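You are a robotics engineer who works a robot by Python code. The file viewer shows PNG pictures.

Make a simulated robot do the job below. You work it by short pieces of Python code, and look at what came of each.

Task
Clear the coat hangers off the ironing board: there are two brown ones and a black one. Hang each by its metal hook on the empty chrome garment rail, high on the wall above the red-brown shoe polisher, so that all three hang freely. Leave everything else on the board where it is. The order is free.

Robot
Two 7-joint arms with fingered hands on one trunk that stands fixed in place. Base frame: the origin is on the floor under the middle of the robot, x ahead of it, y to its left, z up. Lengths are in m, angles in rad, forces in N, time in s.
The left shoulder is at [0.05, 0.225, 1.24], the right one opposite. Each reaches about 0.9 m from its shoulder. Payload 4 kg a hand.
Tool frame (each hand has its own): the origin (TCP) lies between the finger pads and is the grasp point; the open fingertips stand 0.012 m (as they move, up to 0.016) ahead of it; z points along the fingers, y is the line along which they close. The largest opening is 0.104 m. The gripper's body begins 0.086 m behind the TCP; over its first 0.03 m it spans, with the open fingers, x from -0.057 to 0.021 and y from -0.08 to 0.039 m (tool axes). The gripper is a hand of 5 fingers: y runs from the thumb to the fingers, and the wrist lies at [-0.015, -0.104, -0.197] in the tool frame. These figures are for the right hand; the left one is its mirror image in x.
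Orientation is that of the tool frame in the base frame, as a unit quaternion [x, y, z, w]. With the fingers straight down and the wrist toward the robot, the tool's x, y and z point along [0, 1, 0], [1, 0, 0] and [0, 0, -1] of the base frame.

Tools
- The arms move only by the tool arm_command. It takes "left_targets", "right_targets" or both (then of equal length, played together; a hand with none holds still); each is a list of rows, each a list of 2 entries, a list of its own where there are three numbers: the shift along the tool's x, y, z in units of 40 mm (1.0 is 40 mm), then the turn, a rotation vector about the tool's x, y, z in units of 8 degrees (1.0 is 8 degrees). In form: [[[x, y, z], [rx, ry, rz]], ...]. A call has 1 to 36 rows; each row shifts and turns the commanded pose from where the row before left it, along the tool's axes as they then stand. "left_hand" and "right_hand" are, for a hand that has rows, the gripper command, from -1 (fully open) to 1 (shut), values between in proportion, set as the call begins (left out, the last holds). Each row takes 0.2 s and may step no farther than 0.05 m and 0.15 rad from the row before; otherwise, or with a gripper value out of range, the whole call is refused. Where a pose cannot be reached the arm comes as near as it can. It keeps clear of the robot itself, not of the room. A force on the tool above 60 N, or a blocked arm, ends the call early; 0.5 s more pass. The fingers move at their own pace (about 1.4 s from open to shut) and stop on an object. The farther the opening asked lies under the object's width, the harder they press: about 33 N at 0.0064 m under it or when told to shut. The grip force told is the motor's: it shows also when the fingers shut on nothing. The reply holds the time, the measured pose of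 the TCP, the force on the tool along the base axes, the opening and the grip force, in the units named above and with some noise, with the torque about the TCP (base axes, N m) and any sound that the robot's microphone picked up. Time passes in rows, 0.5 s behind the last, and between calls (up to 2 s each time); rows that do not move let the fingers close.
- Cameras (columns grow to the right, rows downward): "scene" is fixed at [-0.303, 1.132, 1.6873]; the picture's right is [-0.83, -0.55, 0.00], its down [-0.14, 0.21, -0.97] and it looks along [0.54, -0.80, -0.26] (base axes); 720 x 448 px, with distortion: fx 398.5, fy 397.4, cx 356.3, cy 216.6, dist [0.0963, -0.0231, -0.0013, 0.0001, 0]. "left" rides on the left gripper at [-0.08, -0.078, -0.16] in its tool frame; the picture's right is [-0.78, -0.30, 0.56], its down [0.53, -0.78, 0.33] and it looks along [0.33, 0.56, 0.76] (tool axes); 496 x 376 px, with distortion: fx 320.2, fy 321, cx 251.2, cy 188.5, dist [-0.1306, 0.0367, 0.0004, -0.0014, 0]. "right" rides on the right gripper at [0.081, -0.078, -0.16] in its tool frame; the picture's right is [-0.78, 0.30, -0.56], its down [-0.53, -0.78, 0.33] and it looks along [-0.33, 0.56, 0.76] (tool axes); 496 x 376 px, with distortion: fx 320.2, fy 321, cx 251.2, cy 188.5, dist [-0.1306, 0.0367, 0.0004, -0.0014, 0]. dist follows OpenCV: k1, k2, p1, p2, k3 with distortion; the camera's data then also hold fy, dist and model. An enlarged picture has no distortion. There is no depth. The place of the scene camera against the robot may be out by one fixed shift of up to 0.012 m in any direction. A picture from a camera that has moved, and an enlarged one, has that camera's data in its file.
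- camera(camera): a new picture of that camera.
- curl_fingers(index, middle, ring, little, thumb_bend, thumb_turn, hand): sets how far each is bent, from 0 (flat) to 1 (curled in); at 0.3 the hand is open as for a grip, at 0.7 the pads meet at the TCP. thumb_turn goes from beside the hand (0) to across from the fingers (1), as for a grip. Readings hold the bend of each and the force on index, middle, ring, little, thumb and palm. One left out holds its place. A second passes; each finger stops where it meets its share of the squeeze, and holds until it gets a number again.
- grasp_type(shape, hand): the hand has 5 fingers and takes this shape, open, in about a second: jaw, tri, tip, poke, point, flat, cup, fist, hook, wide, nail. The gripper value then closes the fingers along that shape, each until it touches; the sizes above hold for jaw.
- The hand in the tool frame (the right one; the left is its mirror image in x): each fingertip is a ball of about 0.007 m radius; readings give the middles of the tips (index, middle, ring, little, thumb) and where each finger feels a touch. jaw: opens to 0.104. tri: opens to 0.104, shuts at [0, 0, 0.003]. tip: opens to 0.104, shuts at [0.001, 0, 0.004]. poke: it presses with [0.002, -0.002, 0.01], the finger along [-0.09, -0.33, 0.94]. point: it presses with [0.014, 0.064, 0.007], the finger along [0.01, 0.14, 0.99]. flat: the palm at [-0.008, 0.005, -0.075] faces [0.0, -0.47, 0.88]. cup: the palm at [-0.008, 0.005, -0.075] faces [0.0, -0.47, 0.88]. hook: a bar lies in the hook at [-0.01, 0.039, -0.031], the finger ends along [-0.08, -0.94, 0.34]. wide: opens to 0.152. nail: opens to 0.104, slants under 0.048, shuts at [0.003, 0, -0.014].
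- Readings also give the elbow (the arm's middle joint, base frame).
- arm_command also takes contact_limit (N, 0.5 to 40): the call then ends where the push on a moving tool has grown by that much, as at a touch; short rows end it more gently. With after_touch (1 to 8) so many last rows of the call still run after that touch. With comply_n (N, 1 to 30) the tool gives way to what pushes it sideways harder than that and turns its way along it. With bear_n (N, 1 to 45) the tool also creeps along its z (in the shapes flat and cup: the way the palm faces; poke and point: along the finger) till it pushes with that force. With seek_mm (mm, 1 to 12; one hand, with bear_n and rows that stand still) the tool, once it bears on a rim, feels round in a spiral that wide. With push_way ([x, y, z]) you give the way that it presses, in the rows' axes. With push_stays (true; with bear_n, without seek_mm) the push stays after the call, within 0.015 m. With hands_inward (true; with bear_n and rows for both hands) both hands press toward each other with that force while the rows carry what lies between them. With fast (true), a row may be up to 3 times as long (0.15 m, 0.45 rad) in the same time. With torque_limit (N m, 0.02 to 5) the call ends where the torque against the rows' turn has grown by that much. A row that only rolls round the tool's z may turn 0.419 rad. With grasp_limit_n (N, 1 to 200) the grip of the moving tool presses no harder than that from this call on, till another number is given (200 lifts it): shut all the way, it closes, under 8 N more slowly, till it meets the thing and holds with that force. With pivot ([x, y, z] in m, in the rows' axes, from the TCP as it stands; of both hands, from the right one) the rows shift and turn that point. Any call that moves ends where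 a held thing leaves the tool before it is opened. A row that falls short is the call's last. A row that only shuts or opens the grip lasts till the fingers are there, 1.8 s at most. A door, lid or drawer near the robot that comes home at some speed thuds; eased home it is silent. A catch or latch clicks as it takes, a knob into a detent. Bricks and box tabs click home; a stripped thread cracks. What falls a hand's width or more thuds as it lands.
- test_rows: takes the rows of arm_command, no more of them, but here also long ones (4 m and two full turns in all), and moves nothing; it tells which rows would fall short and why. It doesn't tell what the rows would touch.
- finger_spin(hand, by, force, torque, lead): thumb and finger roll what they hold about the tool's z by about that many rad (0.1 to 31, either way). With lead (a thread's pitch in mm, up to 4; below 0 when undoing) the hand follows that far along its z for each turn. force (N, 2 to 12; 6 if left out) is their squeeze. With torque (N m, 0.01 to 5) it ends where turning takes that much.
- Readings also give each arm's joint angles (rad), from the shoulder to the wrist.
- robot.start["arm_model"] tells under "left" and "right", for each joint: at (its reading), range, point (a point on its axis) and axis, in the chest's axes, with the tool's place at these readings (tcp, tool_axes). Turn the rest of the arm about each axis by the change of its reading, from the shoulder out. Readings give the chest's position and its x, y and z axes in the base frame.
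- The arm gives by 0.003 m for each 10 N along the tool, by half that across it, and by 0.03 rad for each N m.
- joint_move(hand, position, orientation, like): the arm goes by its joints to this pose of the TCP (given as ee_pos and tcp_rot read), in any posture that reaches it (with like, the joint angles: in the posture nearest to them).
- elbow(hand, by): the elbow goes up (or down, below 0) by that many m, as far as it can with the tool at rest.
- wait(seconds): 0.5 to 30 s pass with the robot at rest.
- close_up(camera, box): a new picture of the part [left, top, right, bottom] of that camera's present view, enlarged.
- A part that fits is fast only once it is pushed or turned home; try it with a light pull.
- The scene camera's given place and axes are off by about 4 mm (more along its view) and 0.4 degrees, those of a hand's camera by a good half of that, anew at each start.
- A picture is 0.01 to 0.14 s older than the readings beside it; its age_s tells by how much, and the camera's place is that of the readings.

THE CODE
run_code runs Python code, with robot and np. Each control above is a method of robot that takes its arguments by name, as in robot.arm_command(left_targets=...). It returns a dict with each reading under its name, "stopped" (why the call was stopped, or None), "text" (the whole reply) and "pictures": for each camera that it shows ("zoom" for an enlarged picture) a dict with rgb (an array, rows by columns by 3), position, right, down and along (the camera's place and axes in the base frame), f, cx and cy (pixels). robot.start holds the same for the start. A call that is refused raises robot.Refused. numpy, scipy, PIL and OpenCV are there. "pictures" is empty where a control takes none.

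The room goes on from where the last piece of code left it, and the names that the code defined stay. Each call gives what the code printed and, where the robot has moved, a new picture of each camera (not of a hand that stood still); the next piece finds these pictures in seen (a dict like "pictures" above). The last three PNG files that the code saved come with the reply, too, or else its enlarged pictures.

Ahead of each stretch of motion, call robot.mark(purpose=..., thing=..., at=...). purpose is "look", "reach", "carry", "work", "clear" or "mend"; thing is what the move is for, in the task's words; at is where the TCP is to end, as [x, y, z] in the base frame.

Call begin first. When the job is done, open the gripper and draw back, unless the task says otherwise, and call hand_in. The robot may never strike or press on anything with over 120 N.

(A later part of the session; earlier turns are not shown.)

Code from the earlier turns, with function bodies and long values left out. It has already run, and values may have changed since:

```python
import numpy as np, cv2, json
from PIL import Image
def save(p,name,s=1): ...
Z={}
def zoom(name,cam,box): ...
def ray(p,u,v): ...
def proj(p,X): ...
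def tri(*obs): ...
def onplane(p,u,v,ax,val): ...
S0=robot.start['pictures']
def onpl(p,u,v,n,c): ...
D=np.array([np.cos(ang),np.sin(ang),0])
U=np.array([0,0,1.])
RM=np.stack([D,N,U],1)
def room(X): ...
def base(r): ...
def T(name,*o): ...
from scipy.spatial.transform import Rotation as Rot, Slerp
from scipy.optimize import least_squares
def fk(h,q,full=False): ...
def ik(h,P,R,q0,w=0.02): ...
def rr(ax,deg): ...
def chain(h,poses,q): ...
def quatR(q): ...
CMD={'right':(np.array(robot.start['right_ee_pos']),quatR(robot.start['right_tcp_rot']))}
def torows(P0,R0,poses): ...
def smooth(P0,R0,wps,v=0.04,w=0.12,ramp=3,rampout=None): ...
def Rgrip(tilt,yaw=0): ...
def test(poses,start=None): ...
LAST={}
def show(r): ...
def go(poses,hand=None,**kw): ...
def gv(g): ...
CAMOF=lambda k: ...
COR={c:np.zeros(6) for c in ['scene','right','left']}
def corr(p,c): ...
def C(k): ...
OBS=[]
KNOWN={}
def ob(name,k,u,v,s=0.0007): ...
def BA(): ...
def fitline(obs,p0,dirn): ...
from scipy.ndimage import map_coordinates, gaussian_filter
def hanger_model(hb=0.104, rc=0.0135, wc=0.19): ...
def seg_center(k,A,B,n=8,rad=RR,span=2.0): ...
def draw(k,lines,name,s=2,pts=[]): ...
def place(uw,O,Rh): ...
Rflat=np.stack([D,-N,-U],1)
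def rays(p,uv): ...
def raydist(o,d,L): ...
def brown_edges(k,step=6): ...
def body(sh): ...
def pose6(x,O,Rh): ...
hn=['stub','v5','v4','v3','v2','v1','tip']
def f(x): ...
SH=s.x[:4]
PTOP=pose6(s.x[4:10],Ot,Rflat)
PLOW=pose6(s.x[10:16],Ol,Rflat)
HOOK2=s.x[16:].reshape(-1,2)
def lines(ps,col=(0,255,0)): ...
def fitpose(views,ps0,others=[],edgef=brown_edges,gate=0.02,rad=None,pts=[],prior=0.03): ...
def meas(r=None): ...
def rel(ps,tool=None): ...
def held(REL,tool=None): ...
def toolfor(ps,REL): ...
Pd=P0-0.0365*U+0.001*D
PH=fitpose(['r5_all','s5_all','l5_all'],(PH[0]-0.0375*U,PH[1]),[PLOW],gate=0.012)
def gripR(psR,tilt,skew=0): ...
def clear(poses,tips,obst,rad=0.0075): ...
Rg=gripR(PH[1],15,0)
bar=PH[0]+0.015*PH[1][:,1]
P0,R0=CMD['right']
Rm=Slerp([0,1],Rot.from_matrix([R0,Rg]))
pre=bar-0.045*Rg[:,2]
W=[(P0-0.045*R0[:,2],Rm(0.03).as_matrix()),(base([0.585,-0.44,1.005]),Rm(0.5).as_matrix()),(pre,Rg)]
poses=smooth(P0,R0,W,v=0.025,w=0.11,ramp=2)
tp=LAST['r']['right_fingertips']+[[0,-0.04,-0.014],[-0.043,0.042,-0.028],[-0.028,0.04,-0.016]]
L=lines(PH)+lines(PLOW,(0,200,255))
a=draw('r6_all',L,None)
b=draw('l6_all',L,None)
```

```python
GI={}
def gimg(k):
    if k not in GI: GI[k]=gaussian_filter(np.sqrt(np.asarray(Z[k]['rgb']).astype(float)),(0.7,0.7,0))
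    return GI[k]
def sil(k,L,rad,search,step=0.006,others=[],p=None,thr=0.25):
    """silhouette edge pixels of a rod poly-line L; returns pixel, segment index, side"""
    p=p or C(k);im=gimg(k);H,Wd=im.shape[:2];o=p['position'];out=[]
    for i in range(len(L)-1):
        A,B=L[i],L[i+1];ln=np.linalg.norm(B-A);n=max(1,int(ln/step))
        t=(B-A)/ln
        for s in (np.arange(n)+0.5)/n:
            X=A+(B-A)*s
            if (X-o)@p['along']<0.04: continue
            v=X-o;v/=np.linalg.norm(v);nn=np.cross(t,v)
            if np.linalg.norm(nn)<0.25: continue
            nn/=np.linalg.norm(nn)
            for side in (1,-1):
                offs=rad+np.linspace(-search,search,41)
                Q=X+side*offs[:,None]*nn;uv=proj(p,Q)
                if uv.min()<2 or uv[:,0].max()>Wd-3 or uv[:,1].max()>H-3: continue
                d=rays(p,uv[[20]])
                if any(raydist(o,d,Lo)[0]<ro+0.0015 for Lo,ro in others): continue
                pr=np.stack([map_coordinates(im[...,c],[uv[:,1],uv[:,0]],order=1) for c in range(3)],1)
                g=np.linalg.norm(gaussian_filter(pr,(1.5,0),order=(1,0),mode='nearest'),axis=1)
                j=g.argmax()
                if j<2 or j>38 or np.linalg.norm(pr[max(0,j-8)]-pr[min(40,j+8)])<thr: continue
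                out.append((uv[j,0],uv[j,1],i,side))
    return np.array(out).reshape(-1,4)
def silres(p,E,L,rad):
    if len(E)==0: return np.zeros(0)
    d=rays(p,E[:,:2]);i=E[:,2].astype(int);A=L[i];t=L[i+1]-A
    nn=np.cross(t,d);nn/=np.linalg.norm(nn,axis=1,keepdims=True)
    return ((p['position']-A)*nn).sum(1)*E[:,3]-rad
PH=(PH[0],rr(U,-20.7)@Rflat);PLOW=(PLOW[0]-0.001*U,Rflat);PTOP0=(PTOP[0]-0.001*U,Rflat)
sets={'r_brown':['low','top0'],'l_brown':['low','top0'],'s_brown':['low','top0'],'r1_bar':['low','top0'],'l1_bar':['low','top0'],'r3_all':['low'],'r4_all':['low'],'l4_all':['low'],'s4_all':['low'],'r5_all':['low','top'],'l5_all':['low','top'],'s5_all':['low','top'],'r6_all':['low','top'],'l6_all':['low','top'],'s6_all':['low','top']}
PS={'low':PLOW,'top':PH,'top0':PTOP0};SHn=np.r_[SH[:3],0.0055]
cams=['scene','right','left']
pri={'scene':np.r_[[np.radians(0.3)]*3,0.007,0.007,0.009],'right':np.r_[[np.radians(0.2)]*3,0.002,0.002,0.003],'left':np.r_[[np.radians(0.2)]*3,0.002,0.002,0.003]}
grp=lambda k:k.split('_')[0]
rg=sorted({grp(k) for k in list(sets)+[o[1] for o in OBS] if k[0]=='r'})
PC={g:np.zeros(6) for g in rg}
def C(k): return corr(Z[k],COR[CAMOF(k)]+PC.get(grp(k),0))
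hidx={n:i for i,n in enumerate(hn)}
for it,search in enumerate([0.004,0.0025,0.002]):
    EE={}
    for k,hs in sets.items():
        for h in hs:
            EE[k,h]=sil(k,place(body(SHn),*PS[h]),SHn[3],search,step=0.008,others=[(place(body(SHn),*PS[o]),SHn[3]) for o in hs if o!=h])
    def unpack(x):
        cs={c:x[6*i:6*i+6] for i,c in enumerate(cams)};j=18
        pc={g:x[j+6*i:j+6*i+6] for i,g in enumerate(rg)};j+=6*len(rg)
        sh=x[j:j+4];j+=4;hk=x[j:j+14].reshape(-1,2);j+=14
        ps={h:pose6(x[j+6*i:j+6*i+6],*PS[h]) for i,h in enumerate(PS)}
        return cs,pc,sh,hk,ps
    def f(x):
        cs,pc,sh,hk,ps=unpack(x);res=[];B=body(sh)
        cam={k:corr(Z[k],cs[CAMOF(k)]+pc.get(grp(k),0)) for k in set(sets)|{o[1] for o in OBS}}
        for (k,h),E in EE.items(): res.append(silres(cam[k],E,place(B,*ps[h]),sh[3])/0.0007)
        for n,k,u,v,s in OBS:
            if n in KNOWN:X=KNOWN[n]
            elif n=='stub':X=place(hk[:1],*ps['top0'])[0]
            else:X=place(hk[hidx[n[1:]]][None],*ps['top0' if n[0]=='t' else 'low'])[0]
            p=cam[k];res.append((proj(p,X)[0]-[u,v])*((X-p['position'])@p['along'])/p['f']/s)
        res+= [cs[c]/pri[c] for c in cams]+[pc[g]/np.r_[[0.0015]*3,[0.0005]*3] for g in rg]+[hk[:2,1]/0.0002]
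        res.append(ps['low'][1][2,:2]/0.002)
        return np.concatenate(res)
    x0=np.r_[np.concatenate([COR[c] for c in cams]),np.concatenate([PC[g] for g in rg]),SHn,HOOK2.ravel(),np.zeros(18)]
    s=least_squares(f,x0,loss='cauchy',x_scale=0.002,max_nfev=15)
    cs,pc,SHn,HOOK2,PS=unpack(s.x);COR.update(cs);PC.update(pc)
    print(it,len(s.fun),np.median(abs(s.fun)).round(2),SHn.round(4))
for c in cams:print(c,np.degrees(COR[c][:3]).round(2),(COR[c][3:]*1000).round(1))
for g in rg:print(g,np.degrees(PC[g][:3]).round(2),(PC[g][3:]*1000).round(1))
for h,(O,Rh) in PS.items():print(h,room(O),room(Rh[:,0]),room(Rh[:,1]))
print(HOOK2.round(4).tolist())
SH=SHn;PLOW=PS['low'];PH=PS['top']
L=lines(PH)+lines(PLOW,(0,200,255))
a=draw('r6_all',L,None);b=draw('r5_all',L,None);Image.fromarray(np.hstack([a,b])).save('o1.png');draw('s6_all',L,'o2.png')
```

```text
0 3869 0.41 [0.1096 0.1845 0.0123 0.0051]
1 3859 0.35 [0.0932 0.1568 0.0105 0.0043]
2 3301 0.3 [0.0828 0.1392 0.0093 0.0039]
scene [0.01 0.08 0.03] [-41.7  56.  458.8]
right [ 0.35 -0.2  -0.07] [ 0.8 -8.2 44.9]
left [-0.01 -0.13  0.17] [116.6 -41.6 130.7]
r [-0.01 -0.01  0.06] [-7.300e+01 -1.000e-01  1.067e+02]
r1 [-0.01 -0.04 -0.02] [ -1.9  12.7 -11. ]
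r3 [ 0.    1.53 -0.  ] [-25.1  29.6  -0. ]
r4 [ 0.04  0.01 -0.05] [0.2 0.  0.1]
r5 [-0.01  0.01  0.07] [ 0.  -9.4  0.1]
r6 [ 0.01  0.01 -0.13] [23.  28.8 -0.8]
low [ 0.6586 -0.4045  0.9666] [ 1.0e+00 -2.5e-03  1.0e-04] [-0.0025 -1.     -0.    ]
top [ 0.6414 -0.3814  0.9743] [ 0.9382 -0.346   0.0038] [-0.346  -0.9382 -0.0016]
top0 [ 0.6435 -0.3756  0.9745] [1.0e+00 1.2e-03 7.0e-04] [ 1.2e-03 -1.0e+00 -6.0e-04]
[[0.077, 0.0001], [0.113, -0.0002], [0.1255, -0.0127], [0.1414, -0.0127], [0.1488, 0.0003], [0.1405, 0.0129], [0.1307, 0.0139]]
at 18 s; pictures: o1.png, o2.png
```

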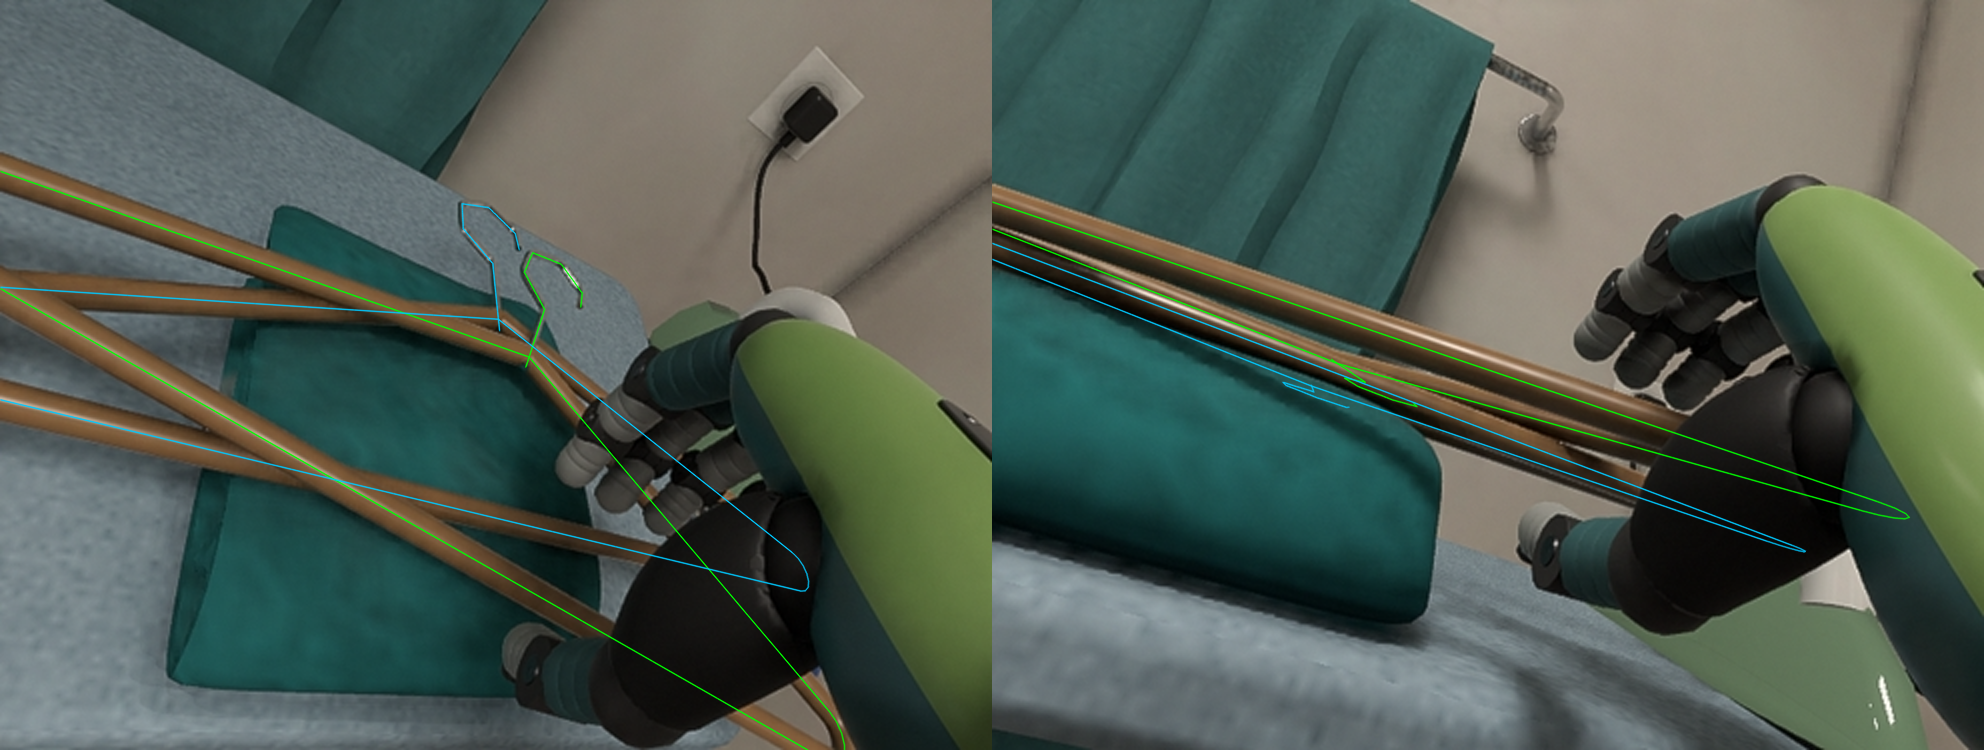

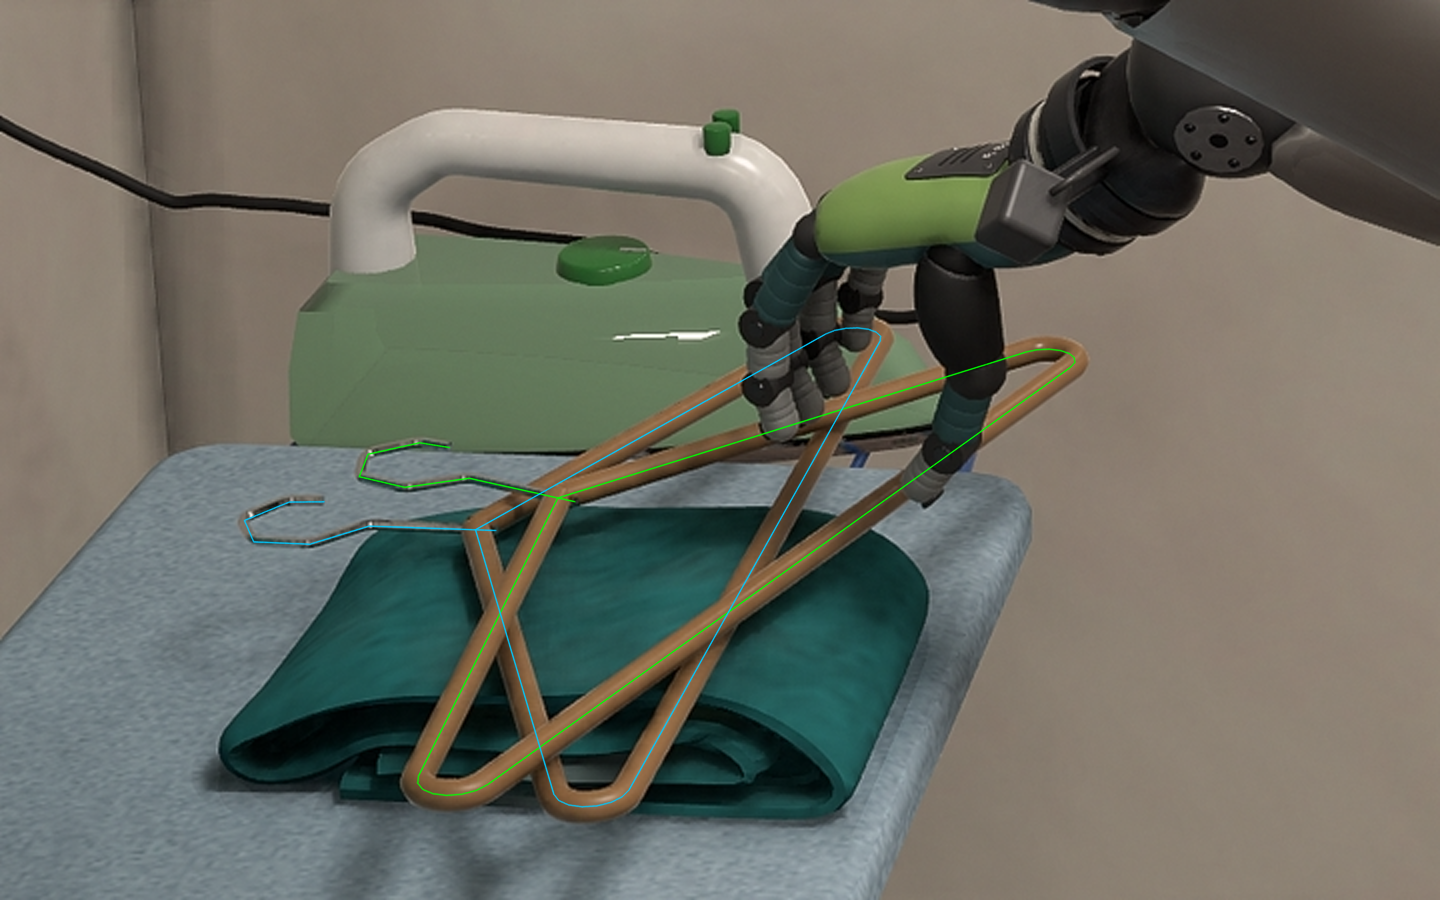

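```python
COR={'scene':np.r_[np.radians([0.09,0.13,-0.15]),0.0042,-0.0001,0.0032],'right':np.r_[np.radians([-0.04,-0.14,0]),-0.0011,0.0007,-0.0011],'left':np.r_[np.radians([0.08,0.12,0.12]),0.0006,0.0001,-0.0022]}
PC={g:np.zeros(6) for g in rg}
SHn=np.array([0.113,0.1914,0.0126,0.0053]);HOOK2=np.array([[0.1051, 0.0], [0.1547, -0.0001], [0.1722, -0.0171], [0.1939, -0.0168], [0.2036, 0.0009], [0.1923, 0.018], [0.1788, 0.0193]])
PS={'low':(base([0.683,-0.3922,0.9397]),Rflat),'top':(base([0.6611,-0.3618,0.9503]),rr(U,-20.4)@Rflat),'top0':(base([0.663,-0.3523,0.9503]),Rflat)}
def rob(r): return np.sign(r)*np.sqrt(np.log1p(r*r)+1e-12)
for it,search in enumerate([0.003,0.002]):
    EE={};D0={}
    for k,hs in sets.items():
        for h in hs:
            EE[k,h]=sil(k,place(body(SHn),*PS[h]),SHn[3],search,step=0.008,others=[(place(body(SHn),*PS[o]),SHn[3]) for o in hs if o!=h])
            D0[k,h]=np.linalg.norm(C(k)['position']-PS[h][0])
    def f(x):
        cs,pc,sh,hk,ps=unpack(x);res=[];B=body(sh)
        cam={k:corr(Z[k],cs[CAMOF(k)]+pc.get(grp(k),0)) for k in set(sets)|{o[1] for o in OBS}}
        for (k,h),E in EE.items(): res.append(0.4*rob(silres(cam[k],E,place(B,*ps[h]),sh[3])*D0[k,h]/np.linalg.norm(cam[k]['position']-ps[h][0])/0.0005))
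        for n,k,u,v,s in OBS:
            if n in KNOWN:X=KNOWN[n]
            elif n=='stub':X=place(hk[:1],*ps['top0'])[0]
            else:X=place(hk[hidx[n[1:]]][None],*ps['top0' if n[0]=='t' else 'low'])[0]
            p=cam[k];res.append((proj(p,X)[0]-[u,v])*((X-p['position'])@p['along'])/p['f']/s)
        res+= [cs[c]/pri[c] for c in cams]+[pc[g]/np.r_[[0.0015]*3,[0.0005]*3] for g in rg]+[hk[:2,1]/0.0002]
        res.append(ps['low'][1][2,:2]/0.002)
        return np.concatenate(res)
    x0=np.r_[np.concatenate([COR[c] for c in cams]),np.concatenate([PC[g] for g in rg]),SHn,HOOK2.ravel(),np.zeros(18)]
    s=least_squares(f,x0,x_scale=0.002,max_nfev=15)
    cs,pc,SHn,HOOK2,PS=unpack(s.x);COR.update(cs);PC.update(pc)
    print(it,len(s.fun),np.median(abs(s.fun)).round(2),SHn.round(4))
for c in cams:print(c,np.degrees(COR[c][:3]).round(2),(COR[c][3:]*1000).round(1))
for g in rg:print(g,np.degrees(PC[g][:3]).round(2),(PC[g][3:]*1000).round(1))
for h,(O,Rh) in PS.items():print(h,room(O),room(Rh[:,0]),room(Rh[:,1]))
print(HOOK2.round(4).tolist())
SH=SHn;PLOW=PS['low'];PH=PS['top']
P,R=meas();tips6=np.array(LAST['r']['right_fingertips'])@R.T+P
L=lines(PH)+lines(PLOW,(0,200,255))
a=draw('r6_all',L,None,pts=tips6);b=draw('r5_all',L,None);Image.fromarray(np.hstack([a,b])).save('o1.png');draw('s6_all',L,'o2.png',pts=tips6)
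```

```text
0 3898 0.22 [0.1131 0.1905 0.0128 0.0053]
1 3861 0.2 [0.1131 0.1906 0.0127 0.0053]
scene [ 0.08  0.2  -0.1 ] [ 2.9 -0.6 -0.2]
right [ 0.09 -0.06 -0.16] [-1.   0.6 -2. ]
left [0.07 0.02 0.16] [ 1.6  0.2 -2.2]
r [-0.04 -0.02  0.01] [-0.1  0.   0. ]
r1 [-0.02 -0.02  0.  ] [-0.2  0.3 -0. ]
r3 [0. 0. 0.] [ 0. -0.  0.]
r4 [ 0.05  0.02 -0.01] [ 0.1 -0.3  0.1]
r5 [-0.03 -0.01  0.  ] [-0.1  0.2 -0. ]
r6 [ 0.05  0.01 -0.04] [ 0.1 -0.2 -0.1]
low [ 0.684  -0.3915  0.9396] [ 1.     -0.0031 -0.0015] [-3.1e-03 -1.0e+00 -1.0e-04]
top [ 0.6605 -0.3599  0.9503] [ 0.9379 -0.347   0.0025] [-3.470e-01 -9.379e-01 -4.000e-04]
top0 [ 0.6634 -0.3518  0.9505] [ 1.e+00  2.e-04 -2.e-03] [ 2.e-04 -1.e+00  3.e-04]
[[0.1052, 0.0], [0.1543, -0.0002], [0.1719, -0.0174], [0.193, -0.0174], [0.2033, 0.0005], [0.1919, 0.0176], [0.1786, 0.0191]]
at 18 s; pictures: o1.png, o2.png
```

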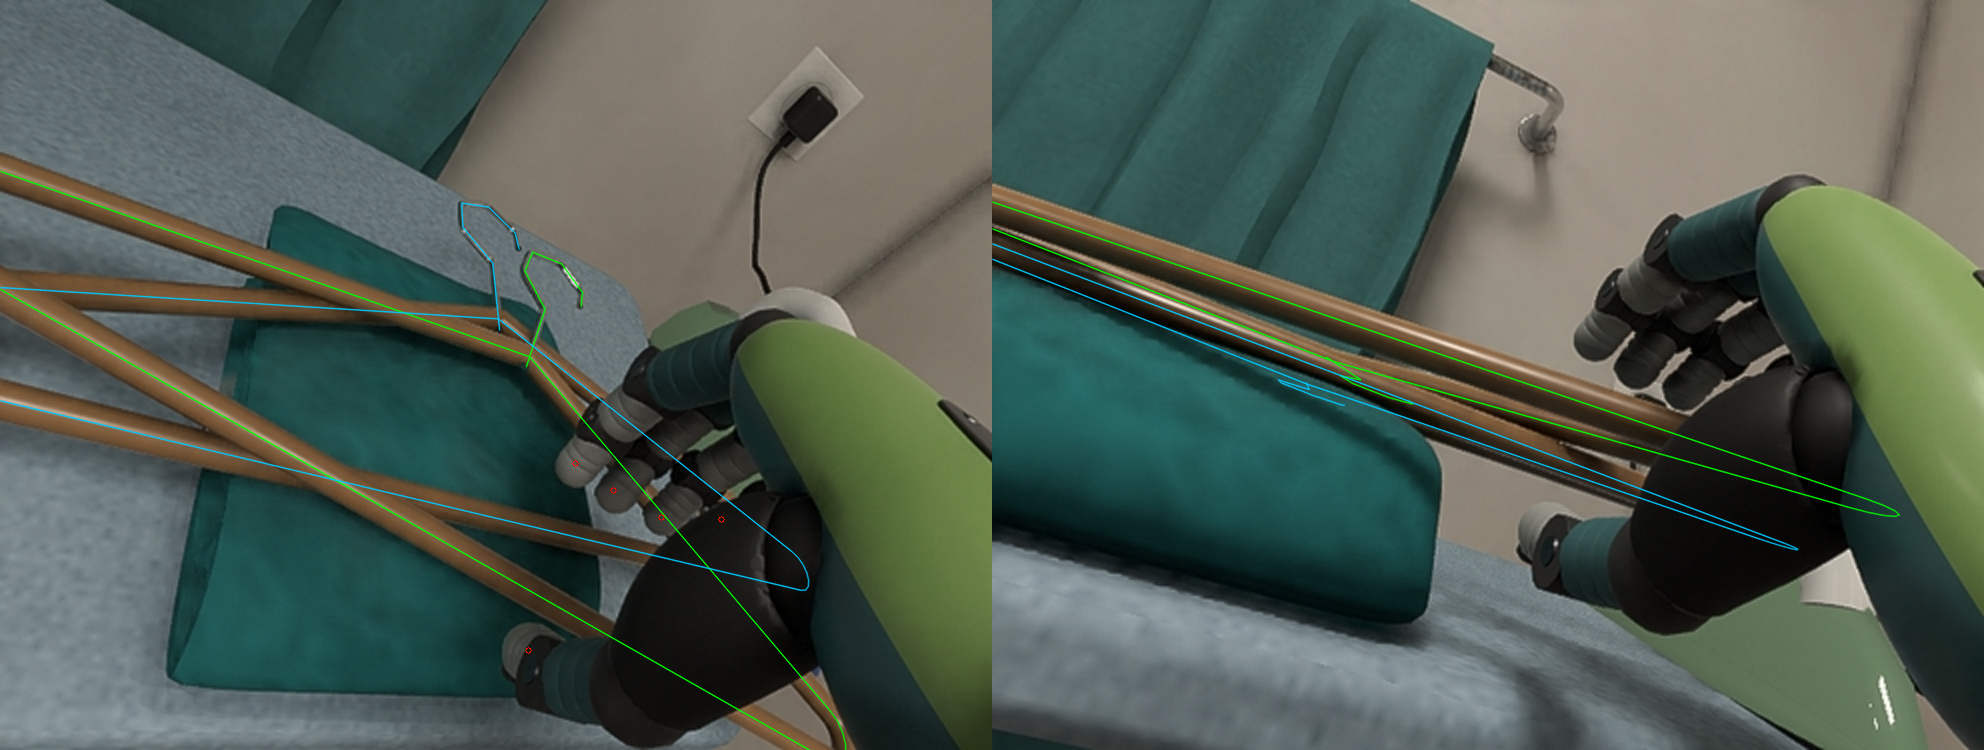

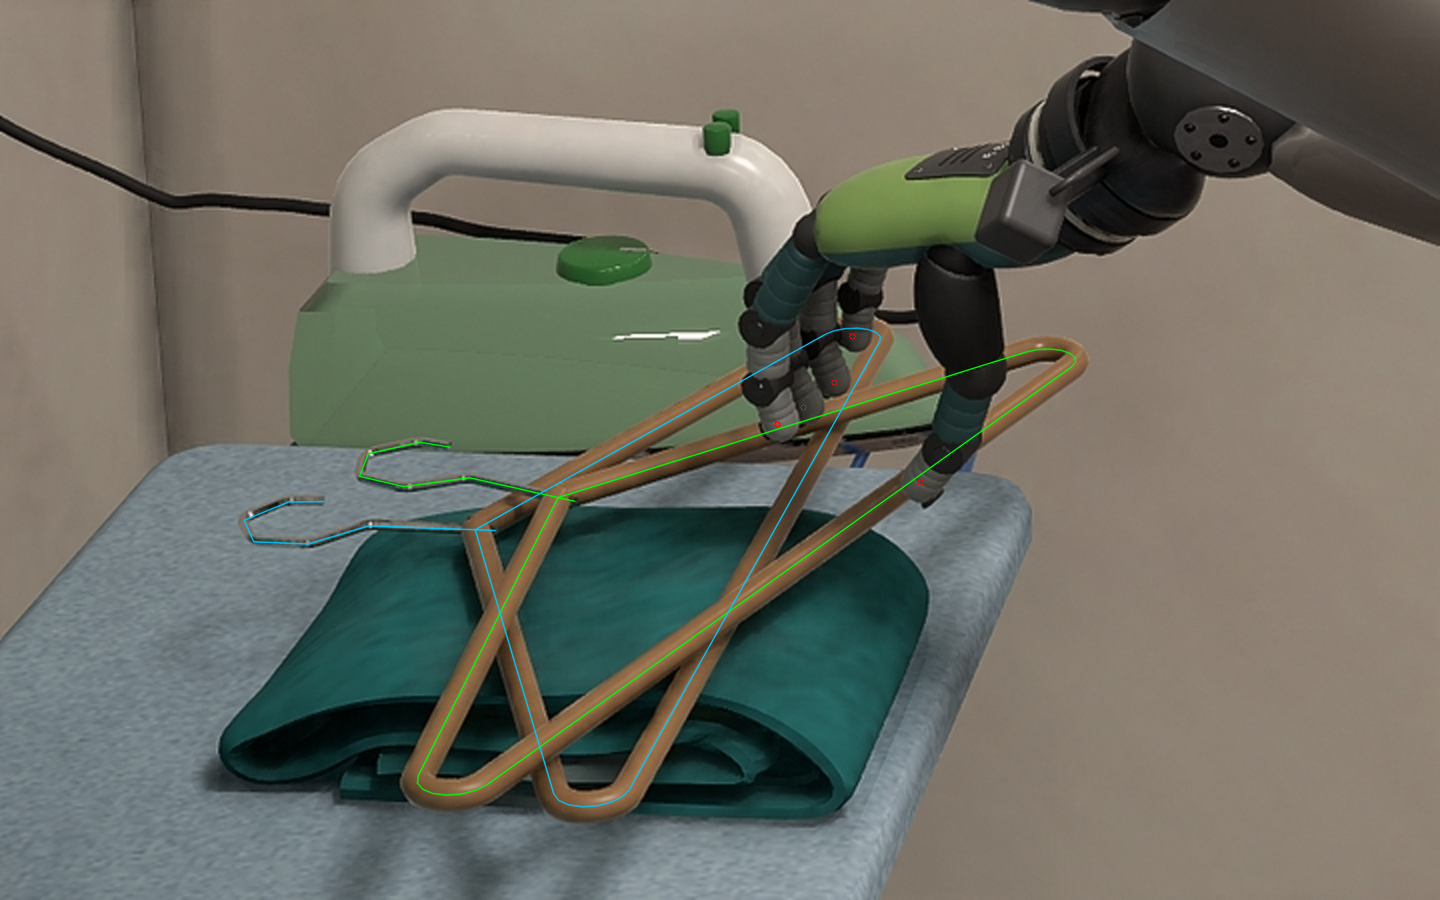

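```python
def fit2(views,ps,others=[],searches=[0.006,0.003,0.002],hook=False,prior=(0.02,0.2)):
    B=body(SH)
    for search in searches:
        E={k:sil(k,place(B,*ps),SH[3],search,step=0.006,others=[(place(B,*o),SH[3]) for o in others]) for k in views}
        cam={k:C(k) for k in views}
        sc=search/4
        def f(x):
            L=place(B,*pose6(x,*ps));return np.r_[np.concatenate([rob(silres(cam[k],E[k],L,SH[3])/sc) for k in views]),x[:3]/prior[0],x[3:]/prior[1]]
        s=least_squares(f,np.zeros(6),x_scale=0.002);ps=pose6(s.x,*ps)
    print('n',[len(E[k]) for k in views],'med mm',round(np.median(abs(s.fun))*sc*1000,2),'O',room(ps[0]),'u',room(ps[1][:,0]),'w',room(ps[1][:,1]))
    return ps
def touch():
    print([l for l in LAST['r']['text'].split('\n') if l.startswith(('right_touch','right_mean'))])
Rg=gripR(PH[1],15,3)
bar=PH[0]+0.015*PH[1][:,1]
Gt=bar-0.0028*Rg[:,2]
G=Gt+0.0015*U
robot.mark(purpose='mend',thing='top brown coat hanger',at=G.round(3).tolist())
r=go(smooth(*CMD['right'],[(G,Rg)],v=0.012,ramp=1,rampout=2),hand=gv(0.024))
P,R=meas();e=R.T@(bar-P);print('bar in tool',(e*1000).round(1))
if not r['stopped'] and 0.002<e[2]<0.0037 and abs(e[1])<0.002:
    r=go([CMD['right']],hand=1.0,grasp_limit_n=24);touch()
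    zoom('r7_all','right',[0,0,330,330]);zoom('s7_all','scene',[235,245,335,325]);zoom('l7_all','left',[340,60,496,245])
    PH=fit2(['r7_all','s7_all','l7_all'],PH,[PLOW],searches=[0.008,0.005,0.003,0.002]);REL=rel(PH);print(REL[0].round(4),REL[1].round(3))
    L=lines(PH)+lines(PLOW,(0,200,255))
    a=draw('r7_all',L,None);b=draw('l7_all',L,None);Image.fromarray(np.hstack([a,b])).save('o1.png');draw('s7_all',L,'o2.png')
```

```text
t 19.8 stopped None tcp(room) [ 0.6538 -0.3713  0.9517] F(room) [-0.1 -0.3  0.5] tq [-0.04  0.02  0.02] gap 0.0225 grip 0.0
  lag mm [-0.8  2.6 -2.8] deg [0.07 0.26 0.11] q [0.906, 0.045, -0.658, 1.138, 0.195, -1.031, 0.504] elbow [ 0.1848 -0.3605  1.0412]
  ff [0.0, 0.1, 0.0, 0.1, 0.1, 0.0] tips [[0.0052, 0.018, 0.0033], [-0.0106, 0.0187, 0.0046], [-0.0282, 0.0197, -0.0001], [-0.0426, 0.0218, -0.0121], [-0.0007, -0.0188, 0.0028]]
   ["right joints allow a turn about the tool's z of: [1.222, -1.222]"]
bar in tool [-2.1  1.9  1.9]
at 20 s; pictures: scene, right
```

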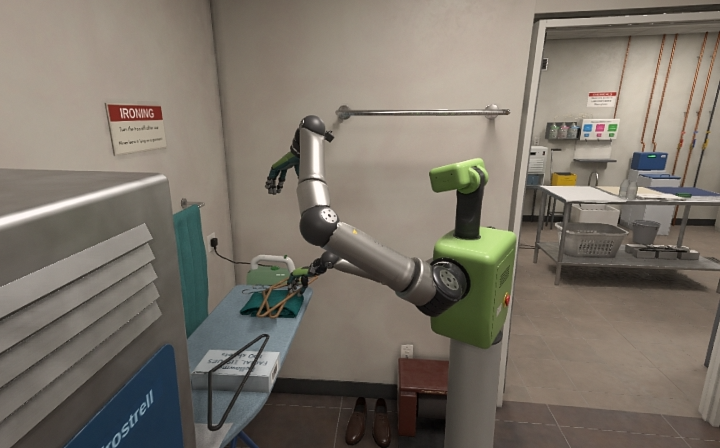

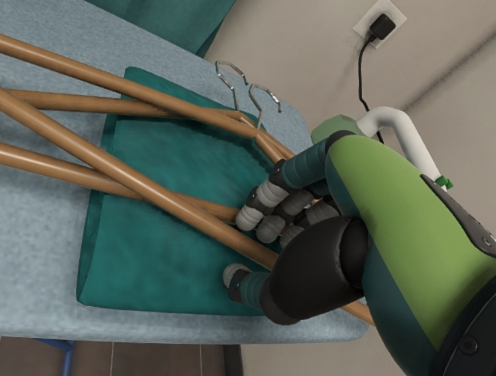

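```python
def toolnow():
    p=robot.camera(camera='right')['pictures']['right']
    A=np.stack([p['right'],p['down'],p['along']],1);R=A@ACAM.T;u,_,vt=np.linalg.svd(R);R=u@vt
    return p['position']-R@PCAM,R
p=S0['right'];R_=quatR(robot.start['right_tcp_rot']);ACAM=R_.T@np.stack([p['right'],p['down'],p['along']],1);PCAM=R_.T@(p['position']-robot.start['right_ee_pos'])
P,R=toolnow();e=R.T@(bar-P);print('bar in tool',(e*1000).round(1))
dP=R@np.array([0,e[1]-0.0003,e[2]-0.0028])
P0,R0=CMD['right']
robot.mark(purpose='mend',thing='top brown coat hanger',at=(P0+dP).round(3).tolist())
r=go([(P0+dP,R0)])
P,R=meas();e=R.T@(bar-P);print('bar in tool',(e*1000).round(1))
if 0.0015<e[2]<0.0037:
    r=go([CMD['right']],hand=1.0,grasp_limit_n=24);touch()
    zoom('r7_all','right',[0,0,330,330]);zoom('s7_all','scene',[235,245,335,325]);zoom('l7_all','left',[340,60,496,245])
    PH=fit2(['r7_all','s7_all','l7_all'],PH,[PLOW],searches=[0.008,0.005,0.003,0.002]);REL=rel(PH);print(REL[0].round(4),REL[1].round(3))
    L=lines(PH)+lines(PLOW,(0,200,255))
    a=draw('r7_all',L,None);b=draw('l7_all',L,None);Image.fromarray(np.hstack([a,b])).save('o1.png');draw('s7_all',L,'o2.png')
```

```text
bar in tool [-1.6  3.1  3.3]
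t 20.4 stopped None tcp(room) [ 0.6566 -0.3737  0.9543] F(room) [0.5 0.5 0. ] tq [ 0.05  0.01 -0.01] gap 0.0227 grip 0.0
  lag mm [-0.7  1.1 -0.4] deg [0.07 0.26 0.11] q [0.915, 0.042, -0.656, 1.119, 0.201, -1.021, 0.499] elbow [ 0.1865 -0.3605  1.0391]
  ff [0.0, 0.2, 0.1, 0.0, 0.0, 0.0] tips [[0.0052, 0.018, 0.0033], [-0.0106, 0.0187, 0.0046], [-0.0282, 0.0197, -0.0001], [-0.0426, 0.0218, -0.0121], [0.0003, -0.0206, 0.0032]]
   ["right joints allow a turn about the tool's z of: [1.222, -1.222]"]
bar in tool [-0.9 -2.1  3.6]
t 22.0 stopped None tcp(room) [ 0.6571 -0.3745  0.9533] F(room) [-0.4 -0.1 -0.6] tq [-0.01  0.    0.02] gap 0.0022 grip 24.1
  lag mm [-0.2  0.4 -1.4] deg [0.07 0.26 0.11] q [0.913, 0.042, -0.656, 1.119, 0.201, -1.021, 0.499] elbow [ 0.1865 -0.3605  1.0391]
  ff [15.6, 4.4, 4.2, 0.0, 24.0, 0.0] tips [[0.0098, 0.007, 0.005], [-0.0104, 0.007, 0.0031], [-0.0279, 0.0062, 0.0008], [-0.0418, 0.004, -0.0117], [0.0022, -0.0127, 0.0035]]
   ["right joints allow a turn about the tool's z of: [1.222, -1.222]"]
['right_mean force: [0.16, -0.01, 0.06]', 'right_touch: [[0.011, 0.0046, 0.0023], [-0.0104, 0.0022, 0.0022], [-0.0269, 0.0008, 0.0], -, [0.0026, -0.0073, 0.0024]]']
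r7_all (375, 496, 3) {'position': array([0.6307, 0.043 , 1.0917]), 'right': array([ 0.2729, -0.7721,  0.574 ]), 'down': array([-0.5761, -0.609 , -0.5451]), 'along': array([ 0.7705, -0.1819, -0.611 ]), 'f': 329.7, 'cx': 288.1, 'cy': 215.5, 'age_s': 0.042}
s7_all (450, 720, 3) {'position': array([-0.303 ,  1.132 ,  1.6873]), 'right': array([-0.8326, -0.5539,  0.    ]), 'down': array([-0.1424,  0.214 , -0.9664]), 'along': array([ 0.5353, -0.8046, -0.2571]), 'f': 2248.6, 'cx': 758.8, 'cy': -159.8, 'age_s': 0.047}
l7_all (375, 496, 3) {'position': array([0.461 , 0.1447, 1.6024]), 'right': array([-0.2961, -0.7768, -0.5558]), 'down': array([-0.7773,  0.5341, -0.3325]), 'along': array([ 0.5552,  0.3335, -0.762 ]), 'f': 594.2, 'cx': -23.6, 'cy': 261.8, 'age_s': 0.027}
n [137, 231, 215] med mm 0.3 O [ 0.6607 -0.3574  0.9505] u [ 0.9134 -0.4072 -0.001 ] w [-0.4072 -0.9134  0.0026]
[ 0.0172 -0.0031  0.0029] [[-0.08  -0.995 -0.053]
 [ 0.965 -0.064 -0.255]
 [ 0.251 -0.071  0.965]]
at 22 s; pictures: scene, right, l7_all.png, o1.png, o2.png
```

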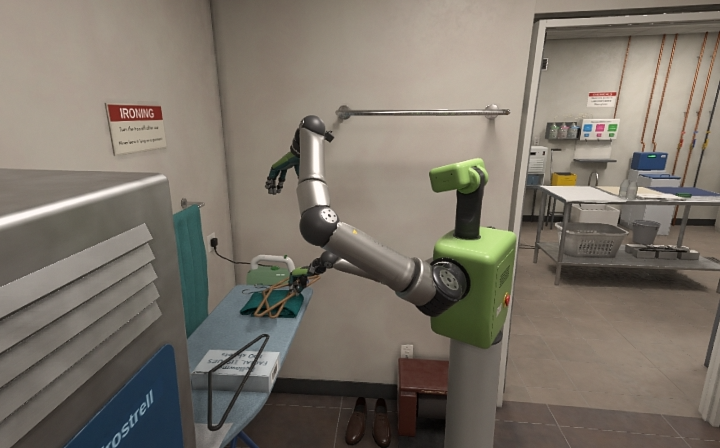

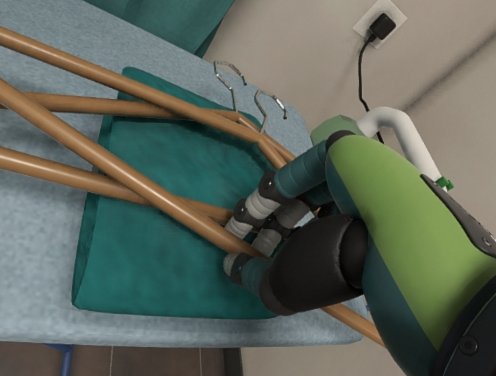

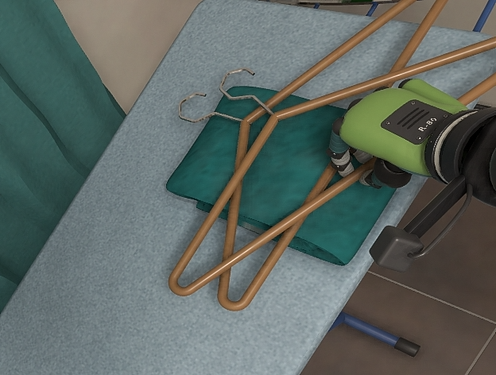

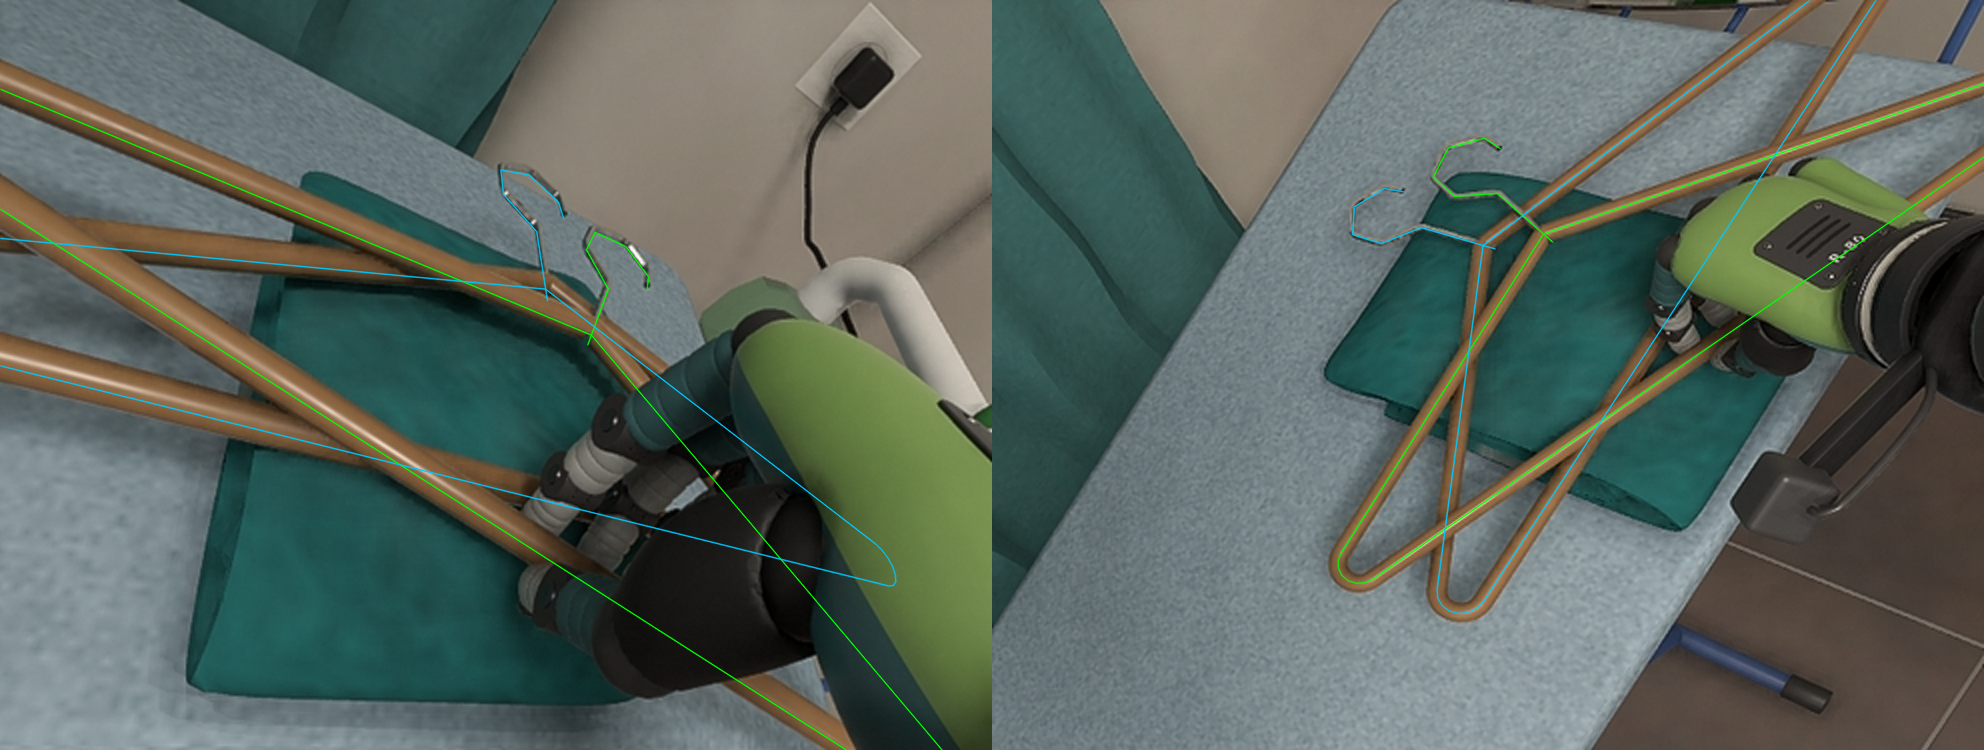

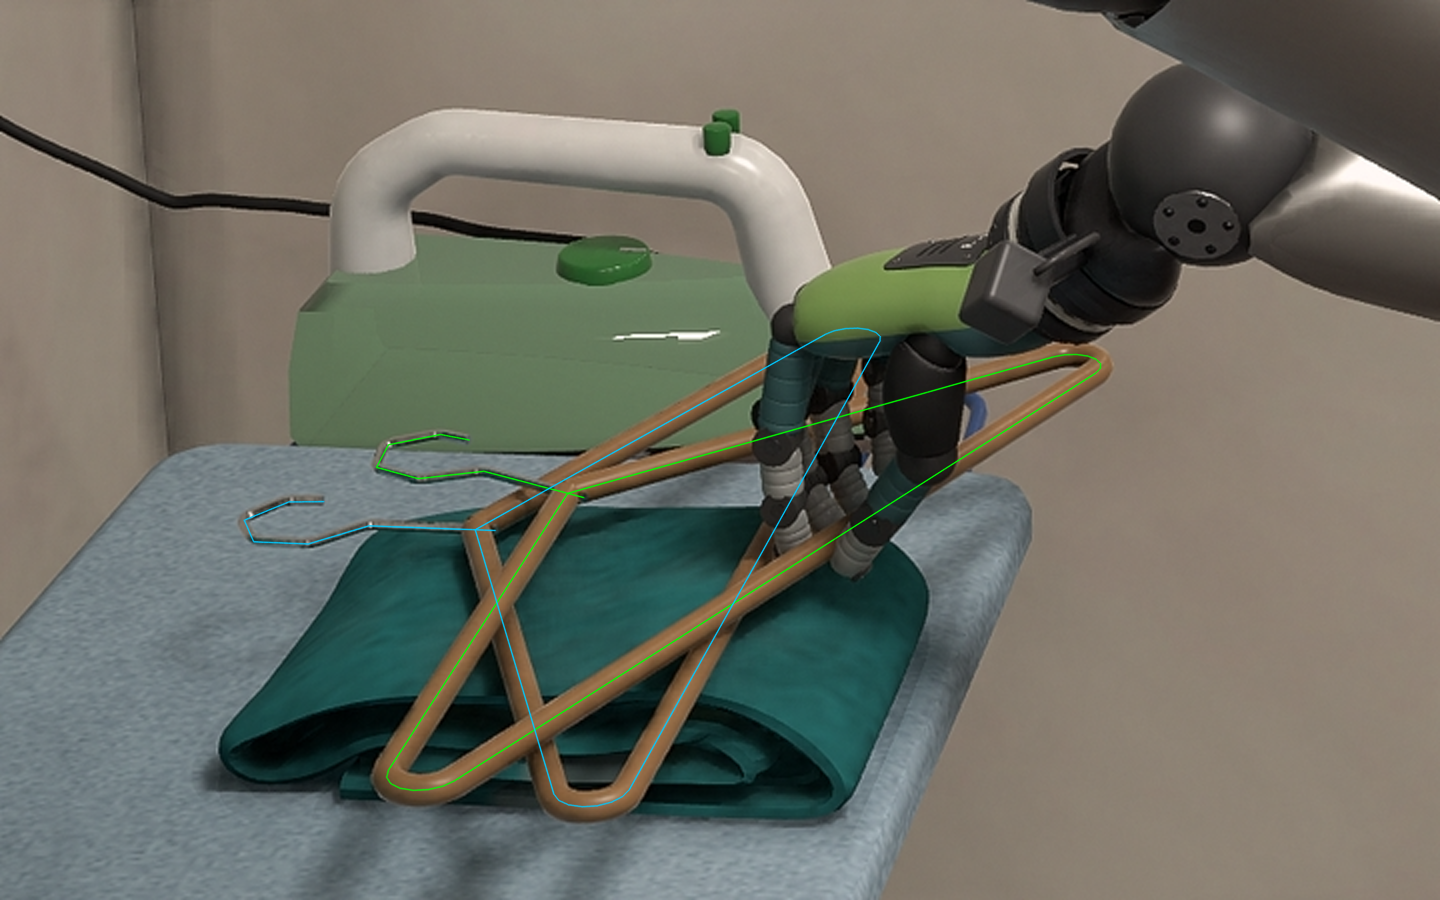

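```python
P0,R0=CMD['right']
wax=PH[1][:,1]
print(room(rr(wax,20)@PH[1][:,0]))
W=[(P0+0.02*U,rr(wax,5)@R0),(P0+0.06*U-0.012*D,rr(U,3)@rr(wax,24)@R0)]
robot.mark(purpose='carry',thing='top brown coat hanger',at=W[-1][0].round(3).tolist())
r=go(smooth(P0,R0,W,v=0.02,w=0.09,ramp=2));touch()
zoom('r8_all','right',[0,0,330,330]);zoom('s8_all','scene',[225,215,345,315]);zoom('l8_all','left',[340,40,496,245])
g=held(REL)
PH=fitpose(['r8_all','s8_all','l8_all'],g,[PLOW],gate=0.025,rad=0.0047)
PH=fit2(['r8_all','s8_all','l8_all'],PH,[PLOW],searches=[0.004,0.002]);R2=rel(PH);print(R2[0].round(4),R2[1].round(3),'change deg (tool)',np.degrees(Rot.from_matrix(R2[1]@REL[1].T).as_rotvec()).round(1))
L=lines(PH)+lines(g,(255,0,0))
a=draw('r8_all',L,None);b=draw('l8_all',L,None);Image.fromarray(np.hstack([a,b])).save('o1.png');draw('s8_all',L,'o2.png')
```

```text
[ 0.8589 -0.3819  0.3411]
t 23.7 stopped None tcp(room) [ 0.6453 -0.3757  1.0134] F(room) [-0.6 -0.3 -1.5] tq [ 0.01  0.03 -0.03] gap 0.0021 grip 24.3
  lag mm [ 0.1 -0.8 -1.3] deg [-0.29  0.14 -0.11] q [0.75, 0.155, -0.661, 1.436, -0.073, -0.759, 0.63] elbow [ 0.1305 -0.3763  0.9974]
  ff [14.8, 5.1, 3.7, 0.1, 23.2, 0.1] tips [[0.0071, 0.0088, 0.0047], [-0.0104, 0.0073, 0.0025], [-0.0268, 0.0038, 0.0], [-0.0418, 0.004, -0.0117], [0.0023, -0.0109, 0.003]]
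   ["right joints allow a turn about the tool's z of: [0.873, -0.698]"]
['right_touch: [[0.0058, 0.0045, 0.0047], [-0.0103, 0.002, 0.0012], [-0.0265, -0.0009, -0.0011], -, [0.0014, -0.0067, 0.0015]]']
r8_all (375, 496, 3) {'position': array([0.5725, 0.0218, 1.0886]), 'right': array([ 0.0616, -0.788 ,  0.6126]), 'down': array([-0.2685, -0.6042, -0.7502]), 'along': array([ 0.9613, -0.1183, -0.2487]), 'f': 329.7, 'cx': 288.1, 'cy': 215.5, 'age_s': 0.042}
s8_all (450, 720, 3) {'position': array([-0.303 ,  1.132 ,  1.6873]), 'right': array([-0.8326, -0.5539,  0.    ]), 'down': array([-0.1424,  0.214 , -0.9664]), 'along': array([ 0.5353, -0.8046, -0.2571]), 'f': 1796.4, 'cx': 678.2, 'cy': 7.2, 'age_s': 0.048}
l8_all (375, 496, 3) {'position': array([0.461 , 0.1447, 1.6024]), 'right': array([-0.2962, -0.777 , -0.5555]), 'down': array([-0.7773,  0.5341, -0.3326]), 'along': array([ 0.5551,  0.3332, -0.7621]), 'f': 534.1, 'cx': 29.0, 'cy': 273.3, 'age_s': 0.027}
n [255, 154, 165] med 0.72 O [ 0.6495 -0.3559  1.019 ] u [ 0.8469 -0.4697  0.2494] w [-0.4912 -0.8706  0.0285]
n [177, 252, 179] med mm 0.36 O [ 0.6506 -0.3579  1.0154] u [ 0.842  -0.463   0.2769] w [-0.4848 -0.8746  0.0116]
[ 0.0185  0.0013 -0.0013] [[-0.214 -0.973 -0.082]
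 [ 0.904 -0.165 -0.395]
 [ 0.371 -0.159  0.915]] change deg (tool) [ 8.  -4.1  6.8]
at 24 s; pictures: scene, right, l8_all.png, o1.png, o2.png
```

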